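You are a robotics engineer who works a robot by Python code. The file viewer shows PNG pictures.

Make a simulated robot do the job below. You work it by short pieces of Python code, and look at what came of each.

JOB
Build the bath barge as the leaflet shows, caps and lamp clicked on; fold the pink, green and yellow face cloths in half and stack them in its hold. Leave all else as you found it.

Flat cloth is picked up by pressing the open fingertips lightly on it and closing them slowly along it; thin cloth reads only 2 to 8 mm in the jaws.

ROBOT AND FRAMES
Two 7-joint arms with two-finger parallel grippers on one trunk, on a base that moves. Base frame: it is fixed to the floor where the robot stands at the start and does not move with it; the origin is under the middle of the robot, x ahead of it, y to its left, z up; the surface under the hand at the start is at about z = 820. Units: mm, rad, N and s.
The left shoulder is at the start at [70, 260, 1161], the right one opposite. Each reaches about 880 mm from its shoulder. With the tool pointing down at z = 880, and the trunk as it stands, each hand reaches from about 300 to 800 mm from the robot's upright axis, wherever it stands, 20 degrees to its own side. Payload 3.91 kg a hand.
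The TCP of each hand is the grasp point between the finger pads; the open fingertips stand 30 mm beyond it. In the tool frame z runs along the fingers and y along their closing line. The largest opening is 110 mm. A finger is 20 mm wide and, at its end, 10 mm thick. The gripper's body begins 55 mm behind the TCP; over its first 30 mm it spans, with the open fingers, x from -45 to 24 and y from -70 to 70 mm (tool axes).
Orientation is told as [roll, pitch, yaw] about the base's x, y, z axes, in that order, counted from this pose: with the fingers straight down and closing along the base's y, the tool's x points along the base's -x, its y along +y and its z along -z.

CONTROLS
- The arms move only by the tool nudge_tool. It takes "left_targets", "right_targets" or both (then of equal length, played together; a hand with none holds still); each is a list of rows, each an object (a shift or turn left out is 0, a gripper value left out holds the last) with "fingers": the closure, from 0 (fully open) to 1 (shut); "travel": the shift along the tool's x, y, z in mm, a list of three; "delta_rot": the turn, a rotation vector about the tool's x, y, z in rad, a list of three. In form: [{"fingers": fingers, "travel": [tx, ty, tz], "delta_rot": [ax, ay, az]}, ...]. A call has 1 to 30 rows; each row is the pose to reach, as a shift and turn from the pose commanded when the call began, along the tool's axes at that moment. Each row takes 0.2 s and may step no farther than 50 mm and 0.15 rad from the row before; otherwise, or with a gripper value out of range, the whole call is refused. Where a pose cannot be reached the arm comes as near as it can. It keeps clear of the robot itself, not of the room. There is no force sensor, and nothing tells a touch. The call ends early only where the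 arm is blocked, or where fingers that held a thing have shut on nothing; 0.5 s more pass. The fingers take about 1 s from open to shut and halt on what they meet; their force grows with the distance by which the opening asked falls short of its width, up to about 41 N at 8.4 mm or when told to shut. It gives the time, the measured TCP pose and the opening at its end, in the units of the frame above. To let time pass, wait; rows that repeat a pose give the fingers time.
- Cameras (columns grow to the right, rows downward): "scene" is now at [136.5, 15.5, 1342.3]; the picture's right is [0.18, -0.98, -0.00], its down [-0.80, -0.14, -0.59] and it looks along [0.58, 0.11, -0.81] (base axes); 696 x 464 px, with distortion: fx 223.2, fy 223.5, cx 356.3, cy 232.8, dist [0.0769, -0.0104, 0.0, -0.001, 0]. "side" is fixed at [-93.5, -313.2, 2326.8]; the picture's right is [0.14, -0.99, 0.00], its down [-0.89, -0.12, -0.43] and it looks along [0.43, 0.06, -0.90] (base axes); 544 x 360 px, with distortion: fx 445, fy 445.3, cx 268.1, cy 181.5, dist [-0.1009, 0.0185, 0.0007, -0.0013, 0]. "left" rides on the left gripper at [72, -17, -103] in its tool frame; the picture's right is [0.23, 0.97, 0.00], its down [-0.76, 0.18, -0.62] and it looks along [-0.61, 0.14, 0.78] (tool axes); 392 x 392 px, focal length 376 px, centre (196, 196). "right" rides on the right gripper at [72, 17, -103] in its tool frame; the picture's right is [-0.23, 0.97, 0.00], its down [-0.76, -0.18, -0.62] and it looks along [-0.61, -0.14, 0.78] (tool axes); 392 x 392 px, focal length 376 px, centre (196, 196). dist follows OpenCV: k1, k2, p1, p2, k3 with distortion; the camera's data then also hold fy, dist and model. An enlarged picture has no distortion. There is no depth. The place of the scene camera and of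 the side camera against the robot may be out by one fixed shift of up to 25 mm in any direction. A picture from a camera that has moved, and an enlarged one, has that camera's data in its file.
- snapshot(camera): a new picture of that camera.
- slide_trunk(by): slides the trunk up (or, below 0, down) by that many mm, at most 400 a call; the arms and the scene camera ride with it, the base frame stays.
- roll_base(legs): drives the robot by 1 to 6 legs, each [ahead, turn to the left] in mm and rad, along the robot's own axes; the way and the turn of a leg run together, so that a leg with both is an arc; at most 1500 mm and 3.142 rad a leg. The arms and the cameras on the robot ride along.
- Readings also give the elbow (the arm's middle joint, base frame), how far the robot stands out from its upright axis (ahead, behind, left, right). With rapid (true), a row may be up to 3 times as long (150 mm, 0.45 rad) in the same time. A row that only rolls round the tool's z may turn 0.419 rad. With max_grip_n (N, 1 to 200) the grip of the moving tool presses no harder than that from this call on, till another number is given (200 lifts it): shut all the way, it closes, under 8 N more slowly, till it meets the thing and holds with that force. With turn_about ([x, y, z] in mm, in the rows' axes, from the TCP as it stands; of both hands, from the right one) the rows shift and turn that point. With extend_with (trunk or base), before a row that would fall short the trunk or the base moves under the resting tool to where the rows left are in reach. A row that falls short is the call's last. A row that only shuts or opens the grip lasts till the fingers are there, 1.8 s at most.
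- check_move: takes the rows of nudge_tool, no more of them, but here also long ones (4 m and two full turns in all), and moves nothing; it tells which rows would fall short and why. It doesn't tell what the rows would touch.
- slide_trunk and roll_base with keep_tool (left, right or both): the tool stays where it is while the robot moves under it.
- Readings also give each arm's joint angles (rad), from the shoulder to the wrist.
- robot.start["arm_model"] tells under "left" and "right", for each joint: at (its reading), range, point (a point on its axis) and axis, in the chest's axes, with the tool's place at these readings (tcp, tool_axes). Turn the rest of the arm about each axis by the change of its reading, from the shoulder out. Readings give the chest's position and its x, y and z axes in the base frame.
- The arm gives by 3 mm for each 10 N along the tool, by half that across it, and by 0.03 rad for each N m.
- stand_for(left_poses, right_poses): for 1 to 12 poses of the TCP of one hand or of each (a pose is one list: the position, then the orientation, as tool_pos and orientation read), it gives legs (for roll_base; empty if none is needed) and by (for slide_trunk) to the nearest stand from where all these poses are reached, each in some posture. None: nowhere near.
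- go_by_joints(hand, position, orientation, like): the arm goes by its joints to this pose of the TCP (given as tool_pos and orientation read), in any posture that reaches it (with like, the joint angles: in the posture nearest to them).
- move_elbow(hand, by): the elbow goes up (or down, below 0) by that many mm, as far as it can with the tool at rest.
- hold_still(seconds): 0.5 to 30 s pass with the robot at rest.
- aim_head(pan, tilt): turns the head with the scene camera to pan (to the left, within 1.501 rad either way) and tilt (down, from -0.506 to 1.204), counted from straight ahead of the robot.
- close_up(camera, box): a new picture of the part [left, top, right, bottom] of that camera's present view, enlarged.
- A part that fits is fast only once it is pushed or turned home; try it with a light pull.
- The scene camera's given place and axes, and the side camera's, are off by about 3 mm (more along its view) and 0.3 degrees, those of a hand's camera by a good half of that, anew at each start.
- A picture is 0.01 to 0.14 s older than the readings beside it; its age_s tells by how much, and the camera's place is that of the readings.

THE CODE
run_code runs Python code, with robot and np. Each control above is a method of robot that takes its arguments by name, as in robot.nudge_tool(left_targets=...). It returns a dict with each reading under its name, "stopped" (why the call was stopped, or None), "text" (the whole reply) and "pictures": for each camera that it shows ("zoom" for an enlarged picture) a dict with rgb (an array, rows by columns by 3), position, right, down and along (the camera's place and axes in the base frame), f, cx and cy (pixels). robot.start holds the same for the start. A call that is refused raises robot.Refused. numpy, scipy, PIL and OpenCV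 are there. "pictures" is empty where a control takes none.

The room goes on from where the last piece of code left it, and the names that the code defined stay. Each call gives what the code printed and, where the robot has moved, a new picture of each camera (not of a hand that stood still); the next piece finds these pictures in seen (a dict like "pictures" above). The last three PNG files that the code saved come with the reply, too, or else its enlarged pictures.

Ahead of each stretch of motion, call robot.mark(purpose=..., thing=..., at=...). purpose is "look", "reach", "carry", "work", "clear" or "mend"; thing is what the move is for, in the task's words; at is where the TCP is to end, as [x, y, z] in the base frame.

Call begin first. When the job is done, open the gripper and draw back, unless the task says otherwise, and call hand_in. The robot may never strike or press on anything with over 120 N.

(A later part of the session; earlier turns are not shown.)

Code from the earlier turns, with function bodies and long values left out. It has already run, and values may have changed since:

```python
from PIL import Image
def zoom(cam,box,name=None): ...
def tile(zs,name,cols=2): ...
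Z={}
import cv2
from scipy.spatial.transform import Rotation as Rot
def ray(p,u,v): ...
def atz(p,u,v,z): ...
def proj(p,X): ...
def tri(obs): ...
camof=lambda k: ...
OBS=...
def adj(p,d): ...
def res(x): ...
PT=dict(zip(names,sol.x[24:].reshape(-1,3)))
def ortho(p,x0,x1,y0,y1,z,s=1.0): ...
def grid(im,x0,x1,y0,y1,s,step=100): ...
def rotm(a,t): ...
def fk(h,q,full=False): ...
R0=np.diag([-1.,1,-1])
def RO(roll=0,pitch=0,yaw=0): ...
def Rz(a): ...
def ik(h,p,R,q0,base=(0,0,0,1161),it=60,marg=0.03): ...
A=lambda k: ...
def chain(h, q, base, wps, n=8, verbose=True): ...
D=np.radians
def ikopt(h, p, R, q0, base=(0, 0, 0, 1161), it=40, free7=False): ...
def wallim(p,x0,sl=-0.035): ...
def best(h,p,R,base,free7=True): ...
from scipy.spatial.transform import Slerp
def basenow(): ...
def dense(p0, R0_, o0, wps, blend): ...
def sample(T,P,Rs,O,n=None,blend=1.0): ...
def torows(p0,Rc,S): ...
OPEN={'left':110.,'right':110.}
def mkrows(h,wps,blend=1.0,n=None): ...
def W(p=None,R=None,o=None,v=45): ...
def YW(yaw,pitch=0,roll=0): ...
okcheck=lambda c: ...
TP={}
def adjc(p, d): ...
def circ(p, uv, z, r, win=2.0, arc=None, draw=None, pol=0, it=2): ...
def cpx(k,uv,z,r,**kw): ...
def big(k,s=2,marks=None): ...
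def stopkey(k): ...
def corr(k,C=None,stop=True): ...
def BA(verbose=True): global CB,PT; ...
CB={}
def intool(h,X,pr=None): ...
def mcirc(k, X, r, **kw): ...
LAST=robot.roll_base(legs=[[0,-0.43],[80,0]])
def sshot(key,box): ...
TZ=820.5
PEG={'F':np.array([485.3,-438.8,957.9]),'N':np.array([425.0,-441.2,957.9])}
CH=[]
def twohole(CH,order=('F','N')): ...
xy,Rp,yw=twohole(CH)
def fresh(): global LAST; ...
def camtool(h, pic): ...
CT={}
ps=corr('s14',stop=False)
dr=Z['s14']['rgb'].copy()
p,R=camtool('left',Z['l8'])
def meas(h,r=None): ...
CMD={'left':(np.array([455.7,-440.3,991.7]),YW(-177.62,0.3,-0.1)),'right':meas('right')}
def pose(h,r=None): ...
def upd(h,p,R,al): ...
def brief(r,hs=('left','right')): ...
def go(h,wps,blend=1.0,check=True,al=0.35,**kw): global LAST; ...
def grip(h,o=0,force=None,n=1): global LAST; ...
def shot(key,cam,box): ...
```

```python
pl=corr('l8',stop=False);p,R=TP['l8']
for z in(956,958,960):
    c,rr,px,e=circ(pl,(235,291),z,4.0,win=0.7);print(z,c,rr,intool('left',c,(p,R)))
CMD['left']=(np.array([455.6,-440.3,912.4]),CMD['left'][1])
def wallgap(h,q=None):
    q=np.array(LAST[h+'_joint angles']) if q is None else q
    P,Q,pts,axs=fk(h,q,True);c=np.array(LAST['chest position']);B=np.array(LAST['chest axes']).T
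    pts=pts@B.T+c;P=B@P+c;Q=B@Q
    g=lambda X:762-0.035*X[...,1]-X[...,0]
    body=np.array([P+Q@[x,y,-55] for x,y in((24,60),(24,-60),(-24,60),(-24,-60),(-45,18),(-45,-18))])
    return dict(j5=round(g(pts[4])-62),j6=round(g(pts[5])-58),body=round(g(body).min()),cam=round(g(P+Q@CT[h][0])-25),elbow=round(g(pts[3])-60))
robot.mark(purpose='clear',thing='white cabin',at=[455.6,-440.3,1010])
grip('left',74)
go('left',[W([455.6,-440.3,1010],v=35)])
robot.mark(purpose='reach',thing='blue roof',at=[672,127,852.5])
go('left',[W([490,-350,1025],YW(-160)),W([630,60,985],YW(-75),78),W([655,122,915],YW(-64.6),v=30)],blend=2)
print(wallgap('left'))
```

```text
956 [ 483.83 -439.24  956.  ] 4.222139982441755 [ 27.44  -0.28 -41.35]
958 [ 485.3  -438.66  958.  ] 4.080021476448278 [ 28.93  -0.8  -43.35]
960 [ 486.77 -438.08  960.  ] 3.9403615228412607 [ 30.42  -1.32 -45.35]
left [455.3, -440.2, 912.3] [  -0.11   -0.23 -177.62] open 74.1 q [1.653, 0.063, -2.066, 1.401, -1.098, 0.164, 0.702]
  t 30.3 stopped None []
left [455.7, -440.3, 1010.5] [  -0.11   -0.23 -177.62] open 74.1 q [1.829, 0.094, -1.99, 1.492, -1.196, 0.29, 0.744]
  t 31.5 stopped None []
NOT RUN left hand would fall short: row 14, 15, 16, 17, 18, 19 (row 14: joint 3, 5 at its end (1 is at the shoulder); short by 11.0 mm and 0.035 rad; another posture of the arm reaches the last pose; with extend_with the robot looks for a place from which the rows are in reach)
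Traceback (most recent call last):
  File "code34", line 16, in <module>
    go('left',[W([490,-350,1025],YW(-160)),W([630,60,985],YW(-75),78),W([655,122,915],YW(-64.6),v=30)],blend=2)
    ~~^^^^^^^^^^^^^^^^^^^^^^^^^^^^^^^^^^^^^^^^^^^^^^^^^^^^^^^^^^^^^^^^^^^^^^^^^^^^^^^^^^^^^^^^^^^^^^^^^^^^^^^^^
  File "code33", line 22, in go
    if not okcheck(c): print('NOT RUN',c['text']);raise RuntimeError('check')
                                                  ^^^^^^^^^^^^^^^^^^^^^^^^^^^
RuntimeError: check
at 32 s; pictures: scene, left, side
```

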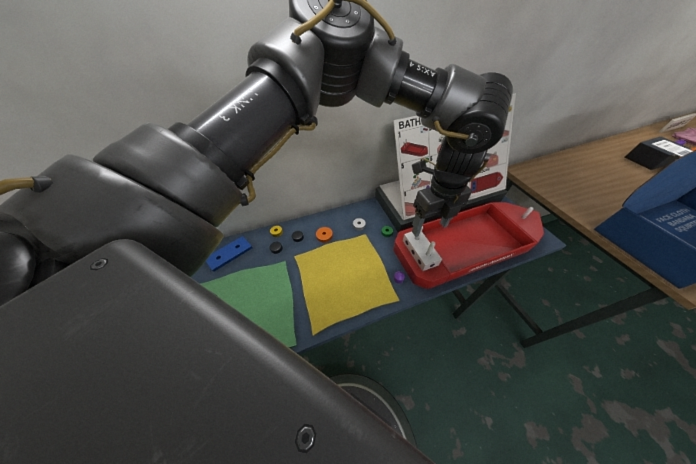

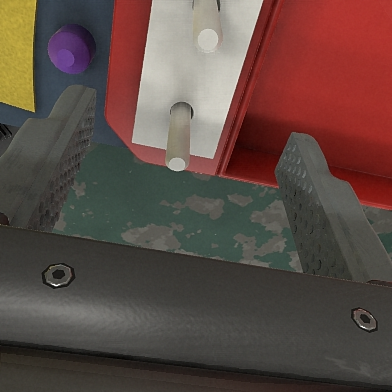

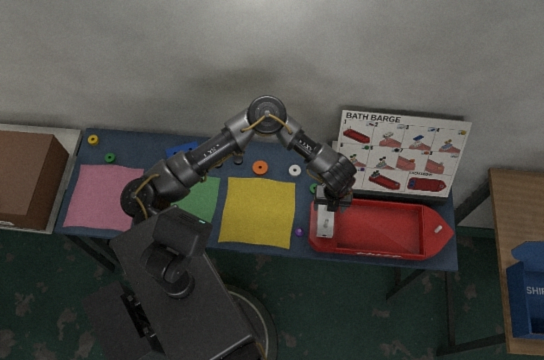

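```python
shot('l10','left',[165,0,245,80]);shot('l11','left',[138,122,218,202])
for k,n in(('l10','pegF'),('l11','pegN')):
    pk=corr(k,stop=False);c,rr,px,e=circ(pk,proj(pk,PT[n]),958.5,4.0,win=1.5,pol=-1,it=3);print(n,c,rr,e);OBS[n].append((k,px[0],px[1]))
for mid in ([650,-40,905],[660,-60,900],[665,-80,930]):
    go('left',[W([490,-370,1020],YW(-165)),W(mid,YW(-95),78),W([662,122,895],YW(-64.6),v=30)],blend=2,check='only')
b=basenow()
for zc in(1262,1330,1400):
    print(zc,np.array([best('left',p,R0,(*b[:3],zc))[0] for p in ([600,-150,980],[630,0,930],[630,60,985],[650,120,900],[620,250,920],[672,481,854],[611,390,854],[591,-397,854],[485,-439,1010],[425,-441,1010])]))
```

```text
pegF [ 486.06 -438.37  958.5 ] 4.002495629313569 0.019316920652574288
pegN [ 425.79 -440.81  958.5 ] 4.022713969501575 0.033777744317477154
19 every row is in reach
19 every row is in reach
20 every row is in reach
1262 [0.3  0.2  0.23 0.43 0.47 0.75 0.73 0.43 0.41 0.42]
1330 [0.36 0.4  0.24 0.56 0.57 0.64 0.66 0.46 0.42 0.41]
1400 [0.44 0.48 0.45 0.73 0.71 0.61 0.54 0.46 0.43 0.4 ]
at 32 s; pictures: scene, side, 102_zoom.png, 103_zoom.png
```

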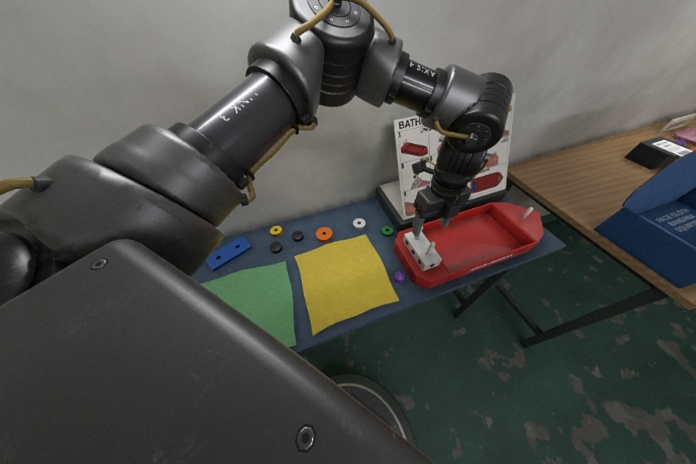

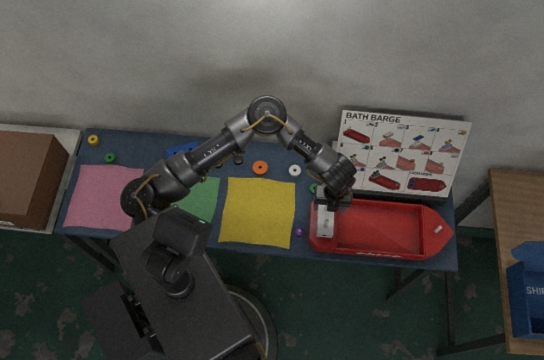

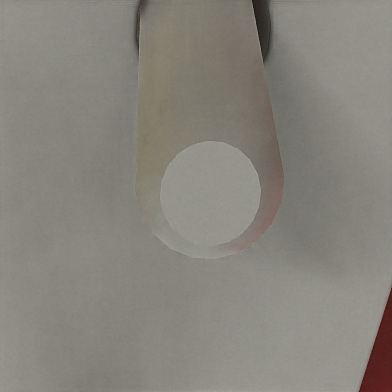

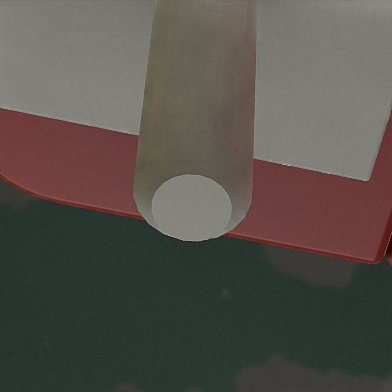

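```python
PEG={'F':np.array([485.9,-438.3,958.5]),'N':np.array([425.8,-440.8,958.5])}
LAST=robot.slide_trunk(by=120,keep_tool='left');brief(LAST);print(LAST['chest position'],LAST['chest axes'])
CMD['left']=meas('left');CMD['right']=meas('right')
go('left',[W([485,-370,1015],YW(-165)),W([630,60,950],YW(-75),78),W([655,122,910],YW(-64.6),v=30)],blend=2)
print(wallgap('left'))
```

```text
left [455.3, -440.1, 1009.1] [  -0.11   -0.23 -177.67] open 74.1 q [1.614, 0.049, -2.1, 1.368, -1.061, 0.15, 0.689]
right [-94.7, -677.2, 1294.5] [  0.11   0.11 -50.02] open 110.0 q [-0.206, 2.168, 0.255, 2.021, -1.299, 0.524, 2.232]
  t 33.9 stopped None []
[50.5, -60.8, 1382.2] [[0.642, -0.7667, 0.0], [0.7667, 0.642, 0.0001], [-0.0001, -0.0001, 1.0]]
left [656.5, 121.9, 911.6] [  0.17  -0.23 -64.63] open 77.1 q [1.323, 1.532, -2.196, 1.843, -0.714, -0.22, 1.531]
  t 37.9 stopped None []
{'j5': 25, 'j6': 44, 'body': 37, 'cam': 121, 'elbow': 86}
at 38 s; pictures: scene, right, left, side
```

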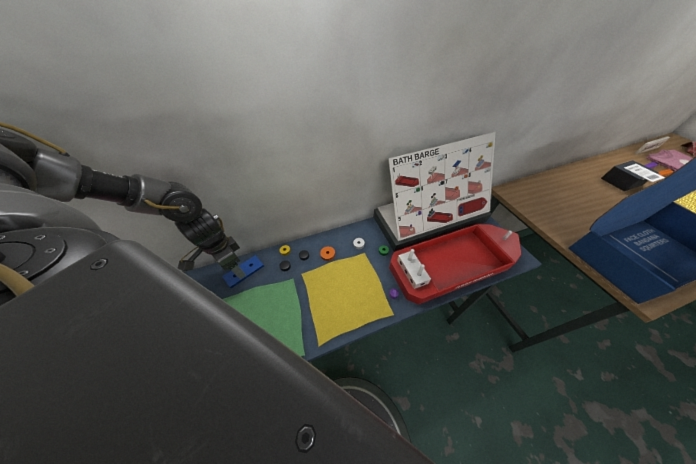

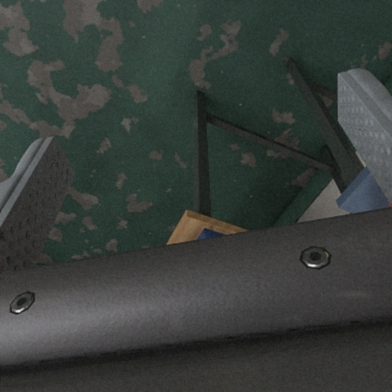

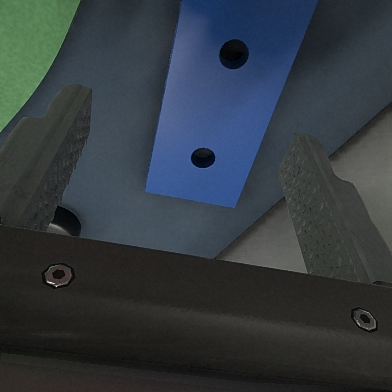

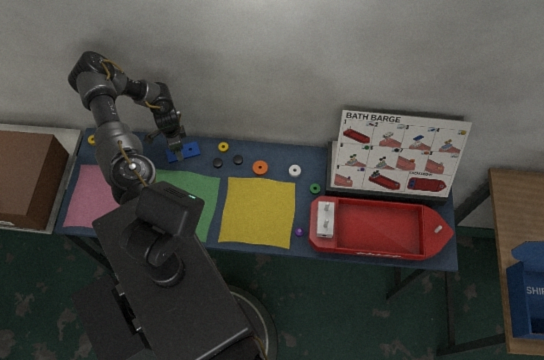

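```python
shot('l12','left',[130,20,320,210]);pk=corr('l12',stop=False);RH=[]
for n in('roofL','roofR'):
    c,rr,px,e=circ(pk,proj(pk,PT[n]),831.1,7.0,win=2.5,it=3);print(n,c,rr,e,c-PT[n]);OBS[n].append(('l12',px[0],px[1]));RH.append(c)
dv=RH[1]-RH[0];yr=np.degrees(np.arctan2(dv[1],dv[0]));print(np.linalg.norm(dv),yr)
gc=(RH[0]+RH[1])/2-dv/60*14;print(gc)
def predict(h,p,R,n=6):
    q=np.array(LAST[h+'_joint angles']);p0,R0_=pose(h);sl=Slerp([0,1],Rot.from_matrix([R0_,R]))
    for t in np.linspace(0,1,n+1)[1:]: q,e,_=ik(h,p0+(np.array(p)-p0)*t,sl(t).as_matrix(),q,basenow())
    return q,round(e,1),wallgap(h,q)
print(predict('left',[gc[0],gc[1],852.5],YW(yr)))
Z['dx']=zoom('side',[110,70,210,170]);Image.fromarray(big('dx',2)).save('a.png')
```

```text
roofL [663.03 145.01 831.1 ] 6.996216699844215 0.04758217916505858 [-0.67  0.17 -0.29]
roofR [688.51  90.69 831.1 ] 6.975205622397161 0.055924888055520316 [-1.08  0.3  -0.01]
60.001624807087396 -64.8718880431269
[669.82 130.52 831.1 ]
(array([ 1.18,  1.39, -2.28,  1.65, -0.48, -0.14,  1.52]), np.float64(0.0), {'j5': 16, 'j6': 30, 'body': 23, 'cam': 107, 'elbow': 67})
at 38 s; pictures: a.png
```

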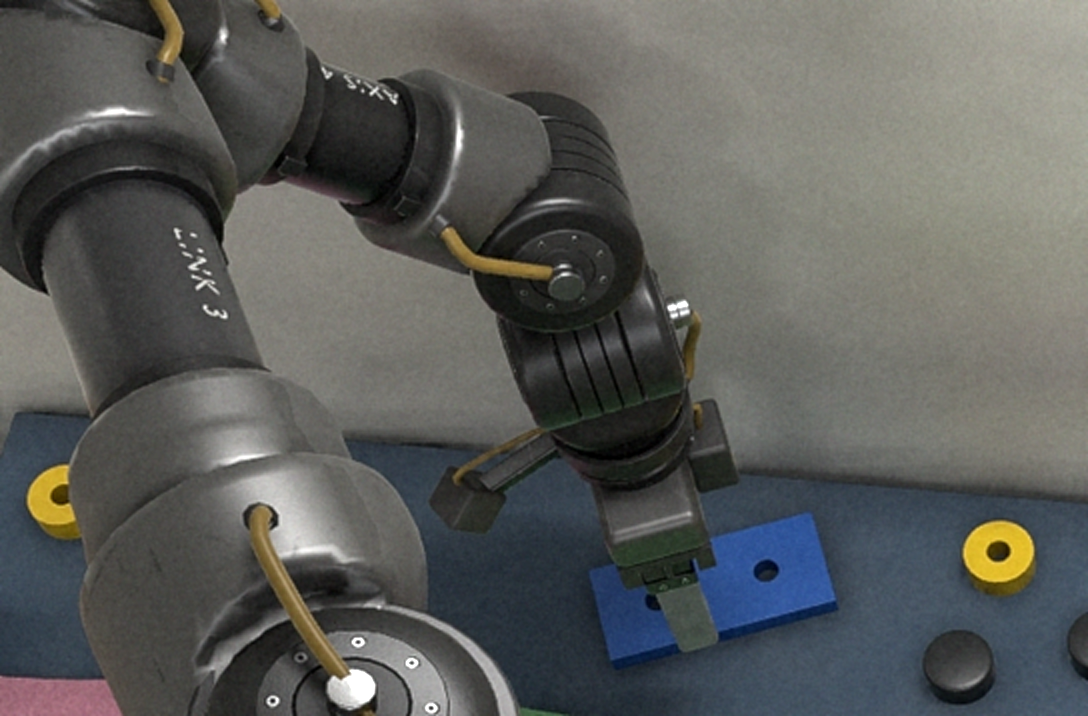

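```python
gc=(RH[0]+RH[1])/2-dv/60*12
go('left',[W([gc[0],gc[1],880],YW(yr),v=22),W([gc[0],gc[1],852.6],v=12)])
print(wallgap('left'))
grip('left',0,25)
shot('l13','left',[100,50,310,260]);pk=corr('l13',stop=False);p,R=TP['l13'];HH=[]
for X in RH:
    c,rr,px,e=circ(pk,proj(pk,X),831.1,7.0,win=2.5,it=3);print(c,rr,e,intool('left',c,(p,R)));HH.append(intool('left',c,(p,R)))
print(p,np.linalg.norm(HH[0]-HH[1]))
```

```text
left [671.7, 128.4, 853.0] [  0.11  -0.11 -65.09] open 77.1 q [1.063, 1.396, -2.126, 1.642, -0.515, -0.148, 1.496]
  t 39.3 stopped None []
{'j5': 14, 'j6': 28, 'body': 21, 'cam': 105, 'elbow': 70}
left [671.5, 128.4, 853.8] [  0.11  -0.11 -65.09] open 56.9 q [1.063, 1.398, -2.126, 1.642, -0.517, -0.147, 1.494]
  t 40.7 stopped None []
[663.49 144.95 831.1 ] 7.037677905582639 0.06846484883265269 [18.27 -0.58 22.72]
[688.88  90.5  831.1 ] 6.947977469523877 0.03992591733336681 [-41.81  -0.47  22.8 ]
[671.64 128.62 853.84] 60.0778861056569
at 41 s; pictures: scene, left, side, 117_zoom.png
```

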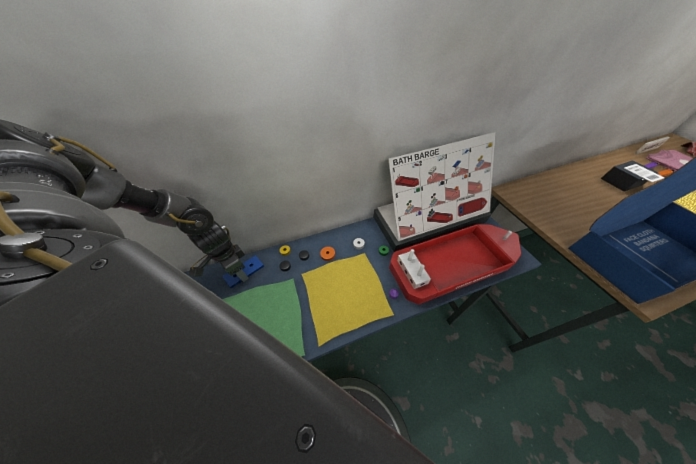

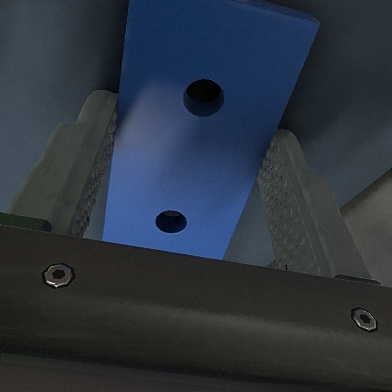

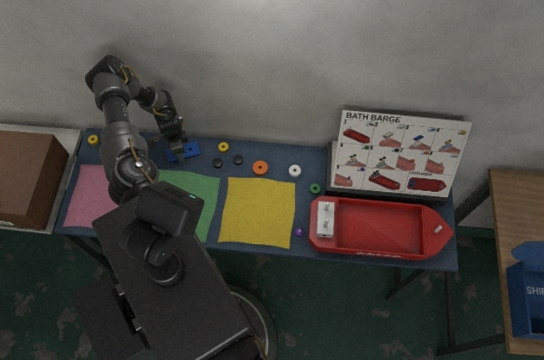

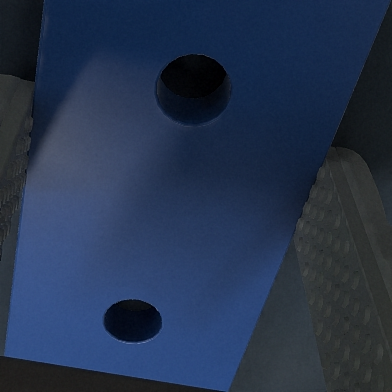

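```python
xy,Rp,yw=twohole(HH);print(xy,yw)
robot.mark(purpose='carry',thing='blue roof',at=[xy[0],xy[1],937])
go('left',[W([662,126,890],v=22),W([600,-60,975],YW(-110)),W([490,-360,1022],YW(-170)),W([*xy,1016],Rp,v=30),W([*xy,998],v=12)],blend=1.5)
shot('l14','left',[100,50,310,260]);pk=corr('l14',stop=False);p,R=TP['l14'];H2=[]
for x in HH:
    X=p+R@x;c,rr,px,e=circ(pk,proj(pk,X),X[2],7.0,win=1.5,it=3);print(c,rr,e,intool('left',c,(p,R)))
sshot('s16',[385,215,465,295]);tile([big('s16',1),big('l14',1)],'a.png')
```

```text
[ 467.63 -439.61] 182.2696511933076
left [467.9, -440.2, 997.8] [   0.11    0.   -177.67] open 56.9 q [1.497, 0.093, -1.932, 1.281, -1.196, 0.031, 0.552]
  t 45.8 stopped None []
[ 487.03 -439.53  975.13] 7.095862931625192 0.06328140224089207 [18.33 -0.49 22.72]
[ 426.77 -441.96  974.95] 7.295027417860083 0.060160850815309974 [-41.99  -0.48  22.8 ]
at 46 s; pictures: scene, left, side, a.png
```

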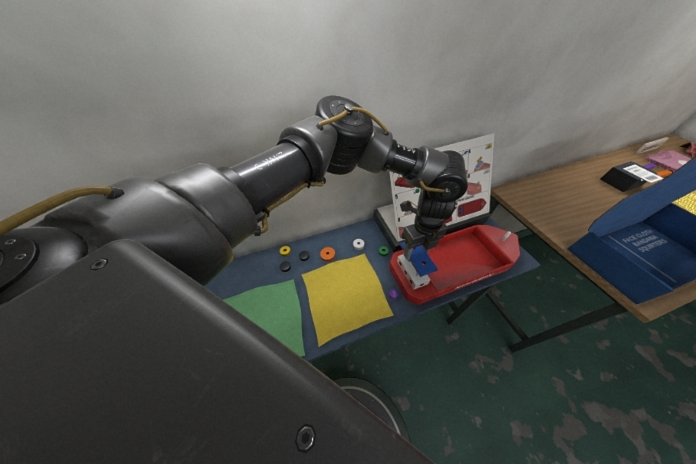

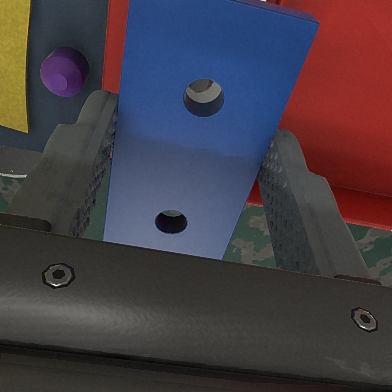

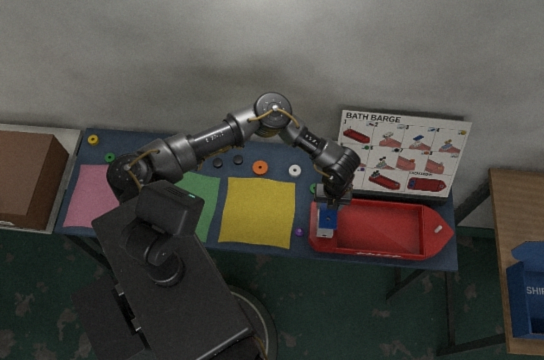

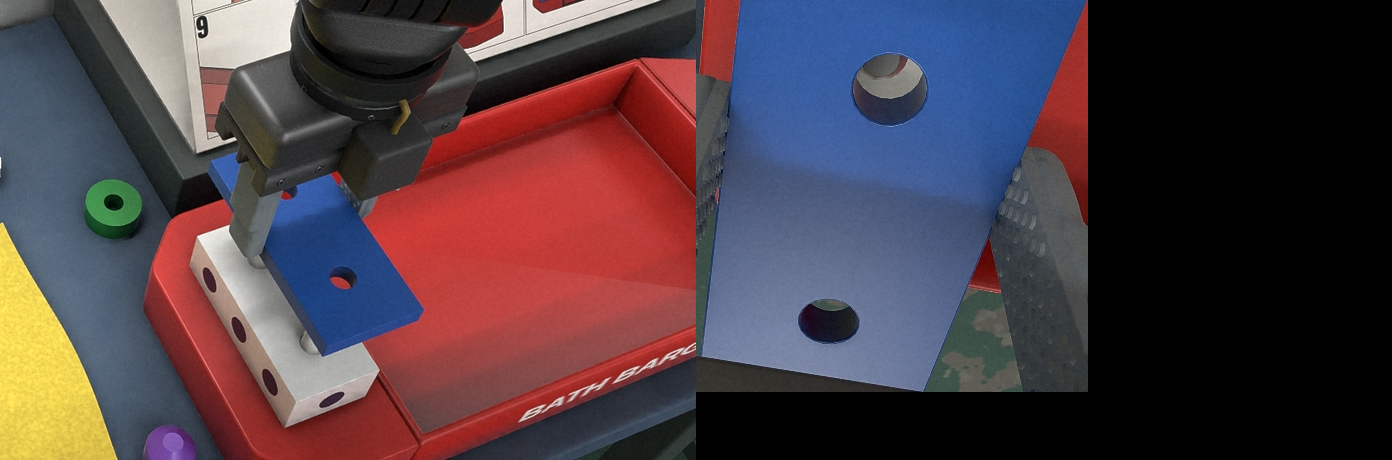

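```python
p0=CMD['left'][0];t_=p0[:2]+[-0.7,0.9];print(p0,t_)
go('left',[W([*t_,994],v=3),W([*t_,984],v=5),W([*t_,946],v=16),W([*t_,936.5],v=6)],al=0)
shot('l14','left',[100,50,310,260]);sshot('s16',[385,215,465,295]);tile([big('s16',1),big('l14',1)],'a.png')
```

```text
[ 467.73 -439.82  997.93] [ 467.03 -438.92]
left [467.1, -439.1, 937.7] [   0.11    0.   -177.67] open 56.9 q [1.389, 0.054, -1.979, 1.15, -1.115, -0.002, 0.476]
  t 47.8 stopped None []
at 48 s; pictures: scene, left, side, a.png
```

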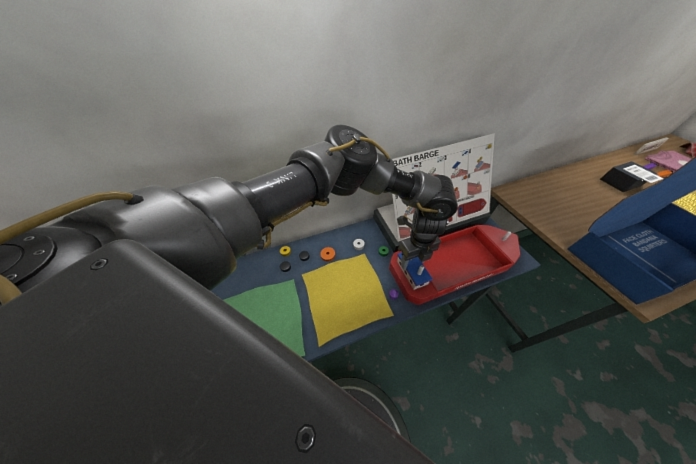

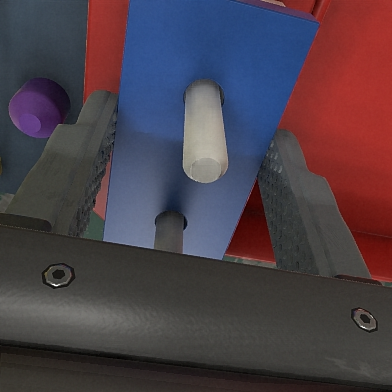

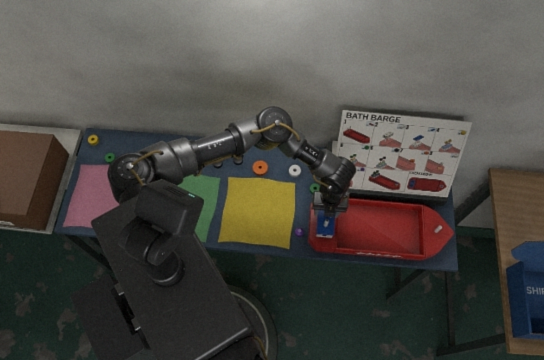

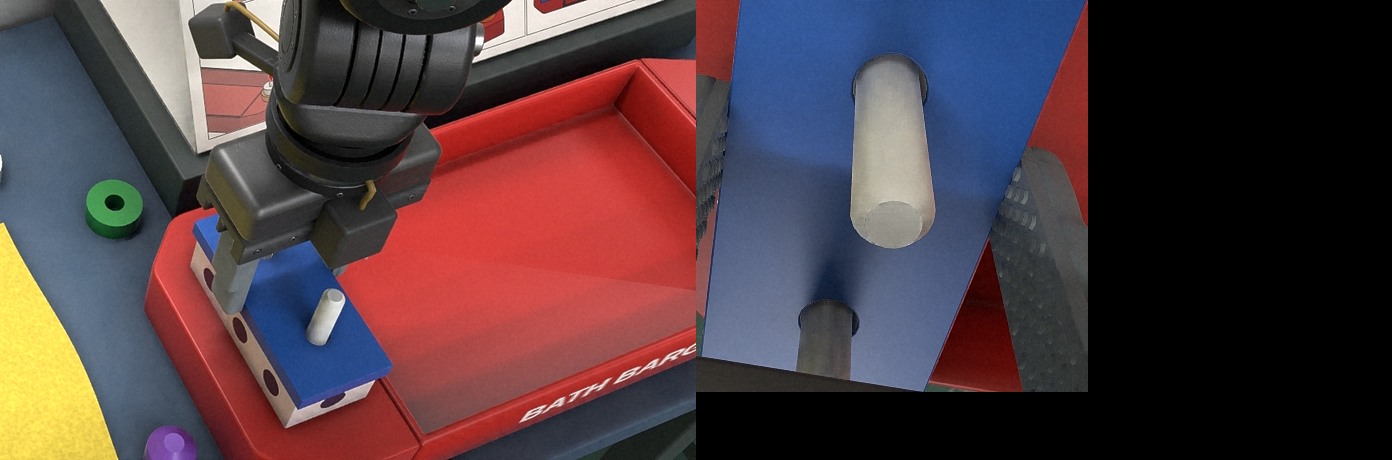

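```python
def ringpose(c,yaw,tilt,tipz=None,back=0):
    # TCP pose that puts the pads' lower end on the ring whose top centre is c
    R=YW(yaw,-tilt);zt=R[:,2]
    tipz=tipz if tipz is not None else TZ+2.2+10*np.sin(D(tilt))
    mid=np.array([c[0],c[1],(tipz+c[2])/2]);tip=mid+zt*(tipz-mid[2])/zt[2]
    return tip-zt*(30+back),R
TZ=820.8
pg,Rg=ringpose(PT['y2'],-25,17);ph,_=ringpose(PT['y2'],-25,17,back=45);print(pg,ph)
robot.mark(purpose='clear',thing='blue roof',at=[467,-439,1005])
grip('left',72)
wps=[W([*t_,1008],v=30),W([500,-350,1020],YW(-160),60),W(ph+[-25,-20,35],YW(-40,-14)),W(ph,Rg,v=25)]
robot.mark(purpose='reach',thing='yellow ring',at=list(pg))
go('left',wps,blend=1.5)
print(wallgap('left'),predict('left',pg,Rg))
```

```text
[710.12 -29.86 854.61] [698.19 -24.3  897.65]
left [467.3, -438.4, 936.4] [   0.11    0.   -177.67] open 72.0 q [1.388, 0.058, -1.979, 1.152, -1.114, -0.003, 0.476]
  t 48.6 stopped None []
left [698.7, -24.4, 898.7] [  0.11 -16.9  -24.98] open 59.8 q [1.049, 1.278, -1.85, 1.812, -0.613, -0.531, 2.354]
  t 53.8 stopped None []
{'j5': 32, 'j6': 55, 'body': 30, 'cam': 135, 'elbow': 55} (array([ 0.98,  1.19, -1.87,  1.65, -0.49, -0.48,  2.3 ]), np.float64(0.0), {'j5': 26, 'j6': 45, 'body': 20, 'cam': 124, 'elbow': 54})
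at 54 s; pictures: scene, left, side
```

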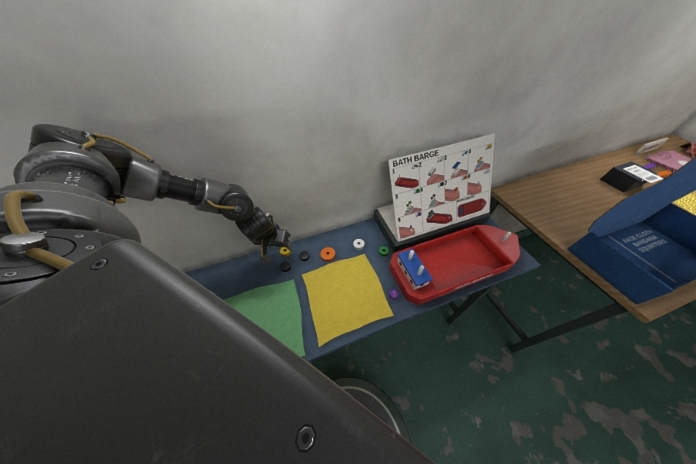

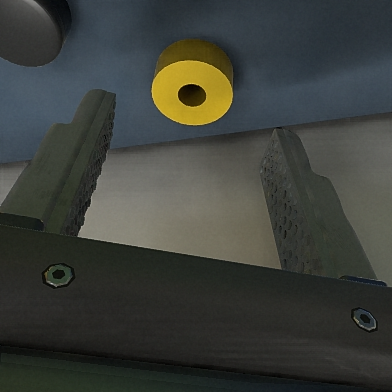

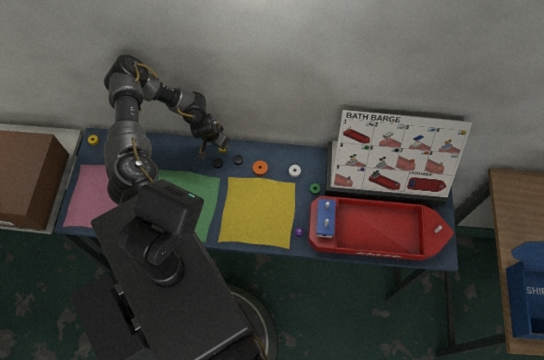

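```python
NS=[20]
def look(h,X,half=55):
    # enlarged hand picture round world point X
    r=robot.snapshot(camera=h);pic=adjc(r['pictures'][h],CB[h]);u,v=proj(pic,X)
    u=float(np.clip(u,half,392-half));v=float(np.clip(v,half,392-half))
    NS[0]+=1;k=h[0]+str(NS[0]);shot(k,h,[u-half,v-half,u+half,v+half]);return k
def ringmeas(h,X,ro,half=60,show=None,ri=7.0):
    k=look(h,X,half);pk=corr(k,stop=False);dr=np.clip(Z[k]['rgb']*1.3,0,255).astype(np.uint8)
    c,rr,px,e=circ(pk,proj(pk,X),X[2],ri,win=2.5,it=3,draw=dr)
    c2,r2,px2,e2=circ(pk,px,X[2],ro,win=1.5,it=2,draw=dr)
    print(k,'hole',c,'r %.2f'%rr,'res %.2f'%e,'| rim',c2,'r %.2f'%r2,'res %.2f'%e2,'| in tool',intool(h,c,TP[k]))
    if show: Image.fromarray(dr).save(show)
    return c,k,px,r2
c,k,px,ro=ringmeas('left',PT['y2'],18,show='a.png');OBS['y2'].append((k,px[0],px[1]))
pg,Rg=ringpose(c,-25,17)
go('left',[W(pg-Rg[:,2]*15,Rg,v=18),W(pg,v=9)])
grip('left',0,20)
c,k,px,ro=ringmeas('left',c,18,half=75,show='b.png');HT=intool('left',c,TP[k])
```

```text
l21 hole [715.74 -33.09 835.58] r 6.71 res 0.02 | rim [715.75 -33.08 835.58] r 19.01 res 0.03 | in tool [-0.25 -0.76 66.06]
left [709.6, -29.6, 855.4] [  0.11 -16.9  -25.1 ] open 59.8 q [0.965, 1.19, -1.855, 1.656, -0.504, -0.485, 2.299]
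  t 55.3 stopped None []
left [709.8, -29.8, 855.0] [  0.11 -16.79 -25.1 ] open 35.7 q [0.965, 1.189, -1.855, 1.655, -0.504, -0.483, 2.299]
  t 56.9 stopped None []
l22 hole [715.65 -33.1  835.58] r 6.71 res 0.02 | rim [715.66 -33.09 835.58] r 19.00 res 0.05 | in tool [-0.97 -0.48 20.6 ]
at 57 s; pictures: scene, left, side, a.png, b.png
```

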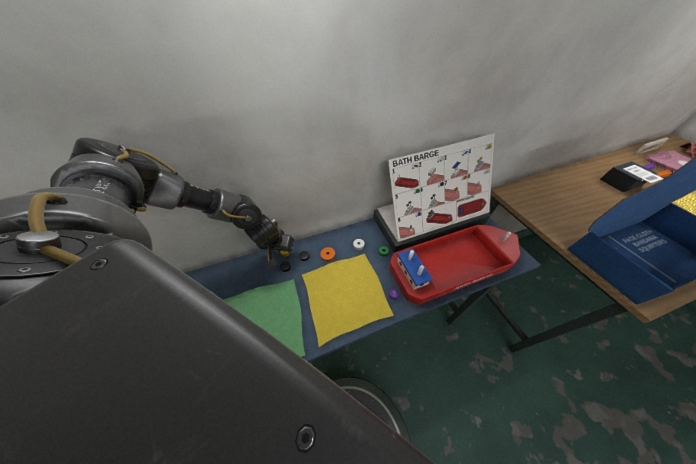

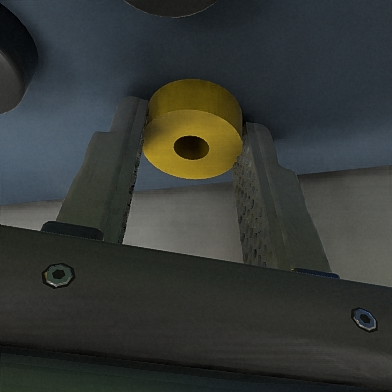

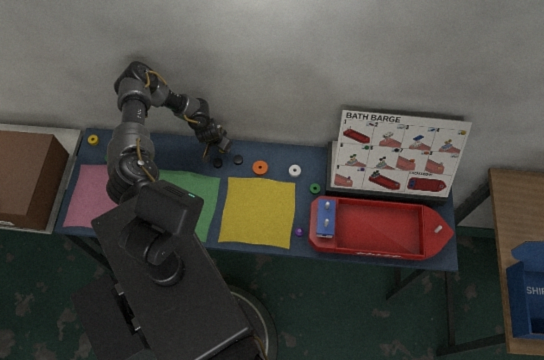

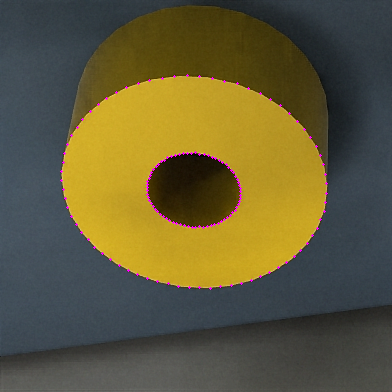

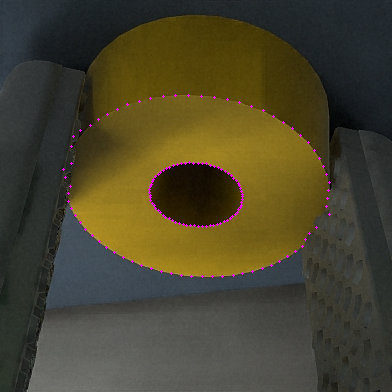

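```python
def over(HT,R,X):  # TCP that puts the in-hand point HT at X
    return np.array(X,float)-R@HT
RH_=15.0
Rp=YW(-110,-17)
ph=over(HT,Rp,PEG['F']+[0,0,RH_+26])
robot.mark(purpose='carry',thing='yellow ring',at=list(over(HT,Rp,[*PEG['F'][:2],929.5])))
p0,Rg=pose('left')
go('left',[W(p0+[-12,3,35],v=20),W([620,-150,960],YW(-60,-17)),W(ph+[15,50,8],YW(-104,-17)),W(ph,Rp,v=25)],blend=1.5)
def pegmeas(h,X,show=None):
    k=look(h,X,33);pk=corr(k,stop=False);dr=np.clip(Z[k]['rgb']*1.3,0,255).astype(np.uint8)
    c,rr,px,e=circ(pk,proj(pk,X),X[2],4.0,win=1.3,it=3,draw=dr)
    print(k,'peg',c,'r %.2f'%rr,'res %.2f'%e,'| in tool',intool(h,c,TP[k]))
    if show: Image.fromarray(dr).save(show)
    return c,k,px
def align(h,HT,peg,ro,ri=6.7):
    c,k,px=pegmeas(h,peg,'a.png');pt=intool(h,c,TP[k]);p,R=TP[k]
    c2,k2,px2,r2=ringmeas(h,p+R@HT,ro,half=75,show='b.png',ri=ri);rt=intool(h,c2,TP[k2])
    d=R@(pt-rt);print('peg minus ring',d);return d,rt
d,rt=align('left',HT,PEG['F'],19)
```

```text
left [487.5, -431.9, 1019.2] [   0.29  -17.02 -110.01] open 35.7 q [1.44, 0.37, -1.77, 1.562, -1.025, -0.161, 1.672]
  t 60.6 stopped None []
l23 peg [ 485.75 -437.88  958.5 ] r 3.98 res 0.03 | in tool [11.4  -0.59 59.88]
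l24 hole [ 485.49 -438.17  999.69] r 6.73 res 0.03 | rim [ 485.51 -438.2   999.69] r 19.05 res 0.07 | in tool [-0.96 -0.47 20.59]
peg minus ring [  0.26   0.29 -41.18]
at 61 s; pictures: scene, left, side, a.png, b.png
```

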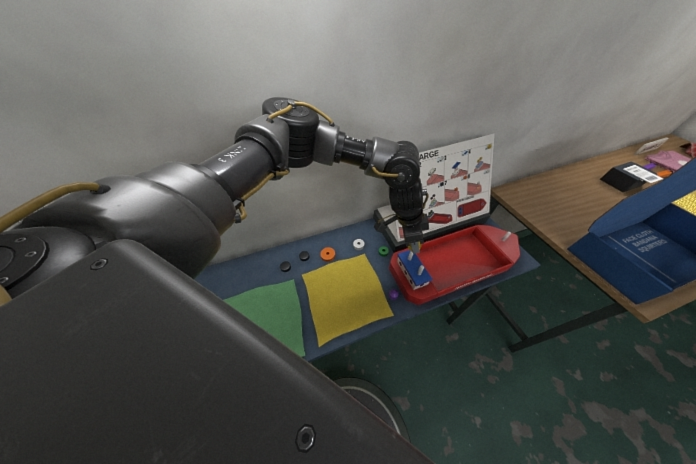

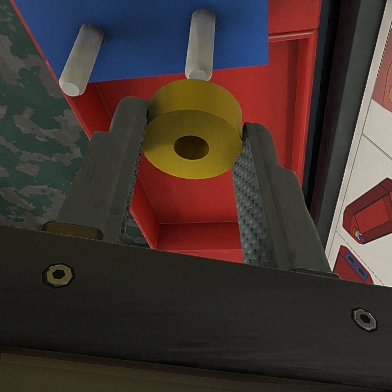

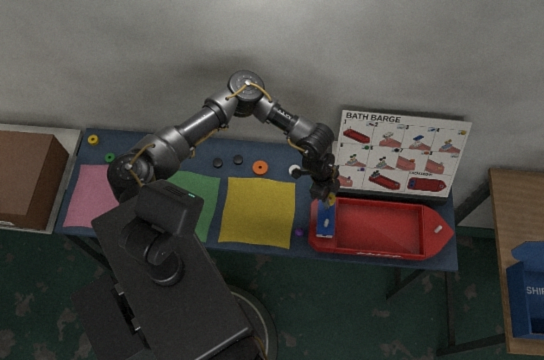

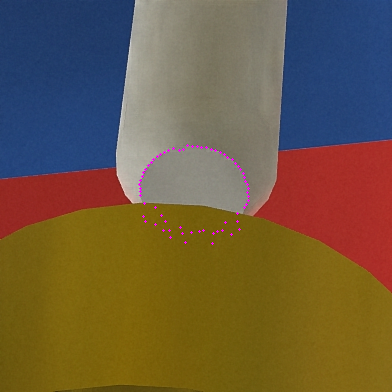

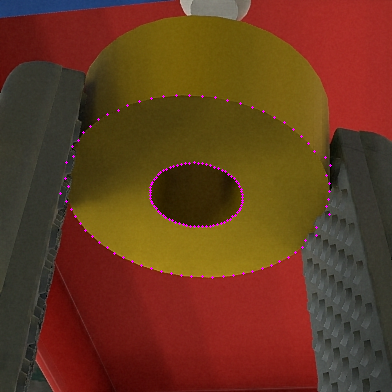

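```python
def thread(h,d,drop,clear=26):
    p0=CMD[h][0]+[d[0],d[1],0]
    go(h,[W(p0-[0,0,clear-5],v=12),W(p0-[0,0,clear+7],v=4.5),W(p0-[0,0,max(drop-7,clear+7.5)],v=13),W(p0-[0,0,drop],v=5)],al=0)
    print('  measured minus commanded',meas(h)[0]-CMD[h][0])
thread('left',d,999.7-929.4)
p,R=meas('left');c,k,px,_=ringmeas('left',p+R@HT,19,half=100,show='b.png',ri=6.7)
sshot('s16',[385,225,455,295]);Image.fromarray(big('s16',1)).save('a.png')
```

```text
left [488.5, -431.4, 950.7] [   0.17  -17.07 -109.89] open 34.4 q [1.328, 0.339, -1.827, 1.431, -0.902, -0.188, 1.56]
  t 62.9 stopped None []
  measured minus commanded [-0.06  0.23  1.98]
l25 hole [ 486.01 -438.07  931.29] r 6.38 res 0.10 | rim [ 486.22 -438.42  931.29] r 18.98 res 0.07 | in tool [-1.52 -0.8  20.74]
at 63 s; pictures: scene, left, side, b.png, a.png
```

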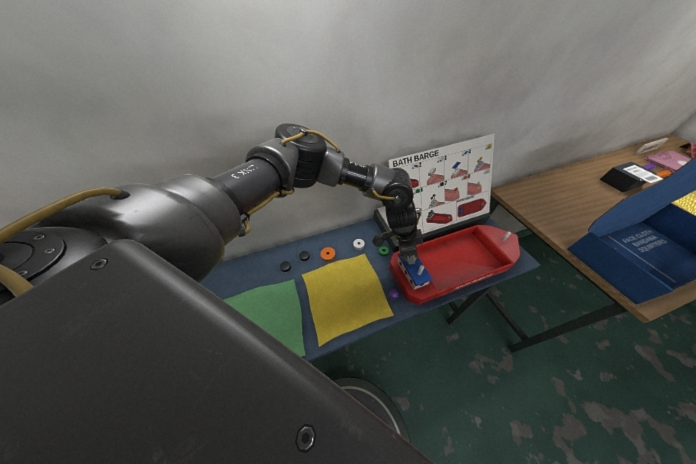

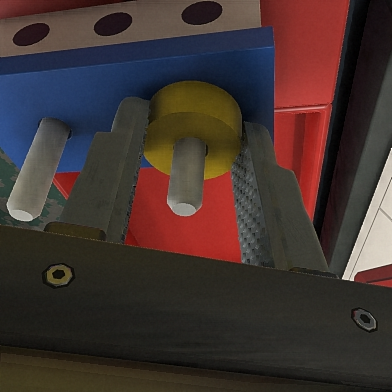

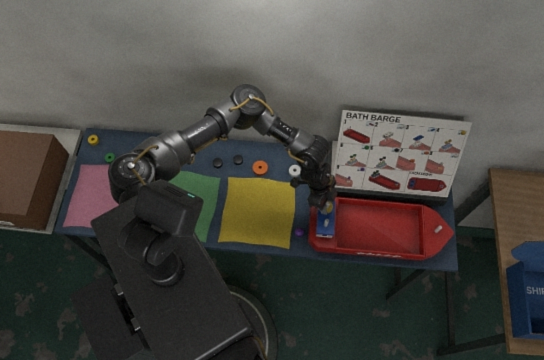

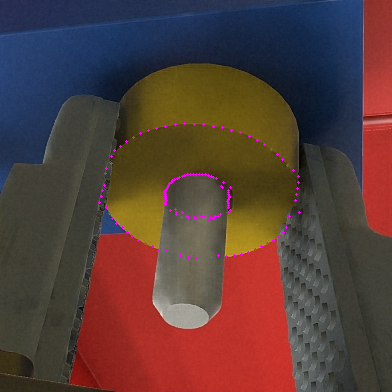

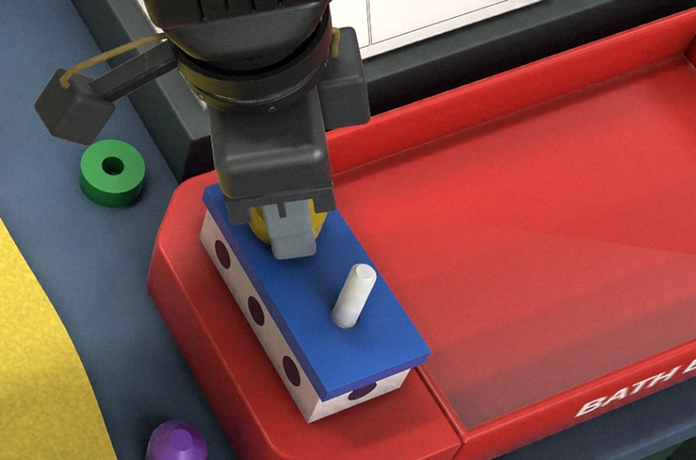

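```python
pg,Rg=ringpose(PT['y1'],5,10);ph,_=ringpose(PT['y1'],5,10,back=45);print(pg,ph)
p0,R_=pose('left')
robot.mark(purpose='clear',thing='yellow ring',at=list(p0+[0,0,60]))
grip('left',50)
robot.mark(purpose='reach',thing='second yellow ring',at=list(pg))
wps=[W(p0+[0,3,62],v=25),W([540,-300,1015],YW(-95,-14),58,v=48),W([635,0,950],YW(-55,-10),v=48),W([655,400,935],YW(0,-10),v=48),W(ph,Rg,v=35)]
go('left',wps,blend=1.5)
print(wallgap('left'),predict('left',pg,Rg))
c,k,px,ro=ringmeas('left',PT['y1'],19,show='a.png',ri=6.7);OBS['y1'].append((k,px[0],px[1]))
Z['dx']=zoom('side',[30,90,130,190]);Image.fromarray(big('dx',2)).save('b.png')
```

```text
[675.73 480.93 854.28] [667.94 480.25 898.6 ]
left [488.7, -432.1, 948.3] [   0.17  -17.07 -109.89] open 50.4 q [1.325, 0.337, -1.827, 1.429, -0.899, -0.19, 1.557]
  t 63.5 stopped None []
left [668.1, 480.6, 898.6] [  0.23 -10.03   4.81] open 56.5 q [0.232, 1.405, -2.564, 0.944, 0.808, 0.122, 3.005]
  t 69.6 stopped None []
{'j5': 71, 'j6': 52, 'body': 42, 'cam': 140, 'elbow': 118} (array([-0.18,  1.3 , -1.99,  0.74,  0.68,  0.26,  2.97]), np.float64(0.0), {'j5': 72, 'j6': 44, 'body': 34, 'cam': 132, 'elbow': 145})
l26 hole [680.18 480.67 835.62] r 6.74 res 0.02 | rim [680.19 480.68 835.62] r 19.10 res 0.03 | in tool [-1.34 -1.09 64.22]
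at 70 s; pictures: scene, left, side, a.png, b.png
```

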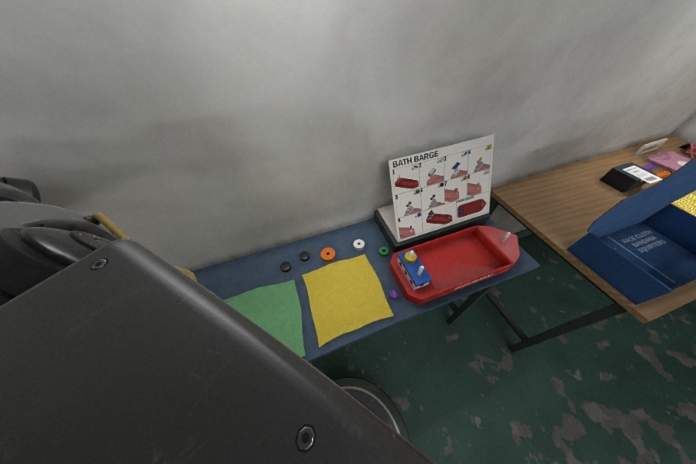

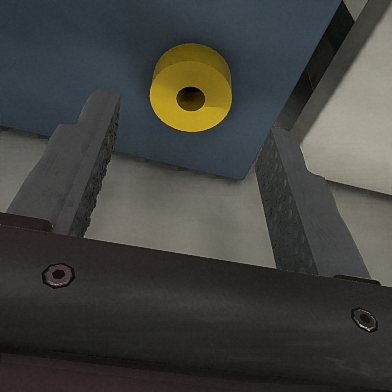

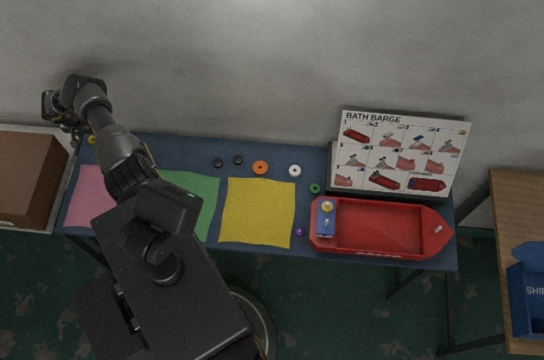

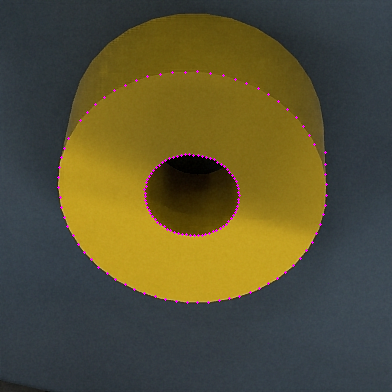

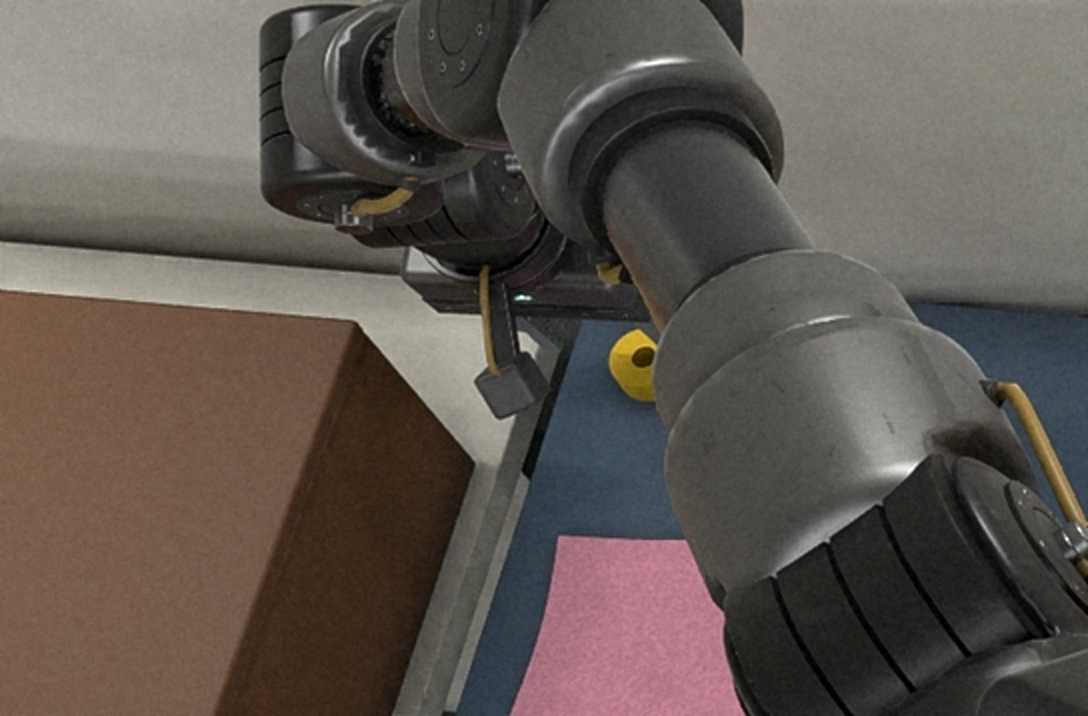

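```python
pg,Rg=ringpose(c,-5,10);Rp=YW(-110,-10)
go('left',[W(pg-Rg[:,2]*15,Rg,v=18),W(pg,v=9)],check='only')
ph=over(np.array([-1,-0.5,20]),Rp,PEG['N']+[0,0,RH_+28])
go('left',[W([650,400,930],YW(-15,-10)),W([635,0,950],YW(-60,-10)),W(ph+[50,70,8],YW(-104,-10)),W(ph,Rp,v=25)],blend=1.5,check='only')
print(LAST['left_elbow'])
```

```text
5 every row is in reach
26 every row is in reach
[574.0, 296.0, 1308.0]
at 70 s; pictures: scene, side
```

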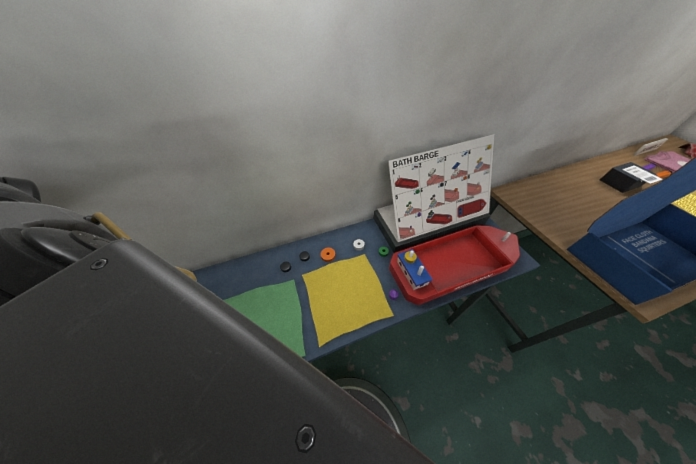

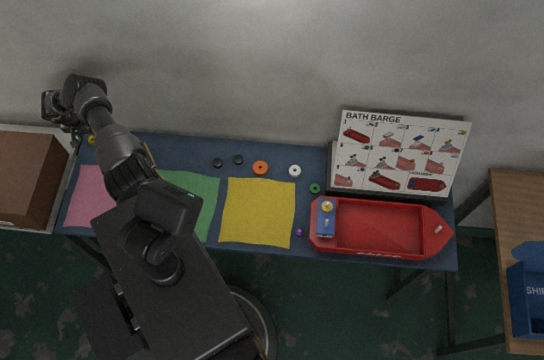

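```python
go('left',[W(pg-Rg[:,2]*15,Rg,v=18),W(pg,v=9)])
grip('left',0,20)
c,k,px,ro=ringmeas('left',c,19,half=75,ri=6.7);HT=intool('left',c,TP[k])
assert 30<LAST['left_opening']<39
ph=over(HT,Rp,PEG['N']+[0,0,RH_+30])
robot.mark(purpose='carry',thing='second yellow ring',at=list(over(HT,Rp,[*PEG['N'][:2],930.5])))
p0,_=pose('left')
go('left',[W(p0+[-8,-4,40],v=22),W([645,380,935],YW(-15,-10),v=48),W([630,0,955],YW(-60,-10),v=48),W(ph+[50,70,8],YW(-104,-10),v=48),W(ph,Rp,v=28)],blend=1.5)
d,rt=align('left',HT,PEG['N'],19)
```

```text
left [676.3, 481.2, 854.7] [ 0.11 -9.68 -4.98] open 56.5 q [-0.138, 1.246, -2.257, 0.593, 0.864, 0.192, 3.03]
  t 70.9 stopped None []
left [676.7, 481.1, 854.8] [ 0.   -9.91 -4.87] open 36.8 q [-0.147, 1.244, -2.241, 0.592, 0.864, 0.194, 3.026]
  t 72.3 stopped None []
l27 hole [680.07 480.07 835.62] r 6.76 res 0.02 | rim [680.09 480.09 835.62] r 19.16 res 0.05 | in tool [-0.46 -0.37 19.59]
left [427.8, -436.8, 1024.4] [  -0.23  -10.2  -109.78] open 36.8 q [1.424, 0.211, -1.696, 1.543, -1.237, -0.185, 1.829]
  t 77.9 stopped None []
l28 peg [ 426.29 -440.31  958.5 ] r 4.02 res 0.05 | in tool [ 7.4  -0.68 65.57]
l29 hole [ 426.76 -440.13 1005.15] r 6.77 res 0.02 | rim [ 426.72 -440.16 1005.15] r 19.19 res 0.06 | in tool [-0.44 -0.38 19.58]
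peg minus ring [ -0.46  -0.18 -46.65]
at 78 s; pictures: scene, left, side, a.png, b.png
```

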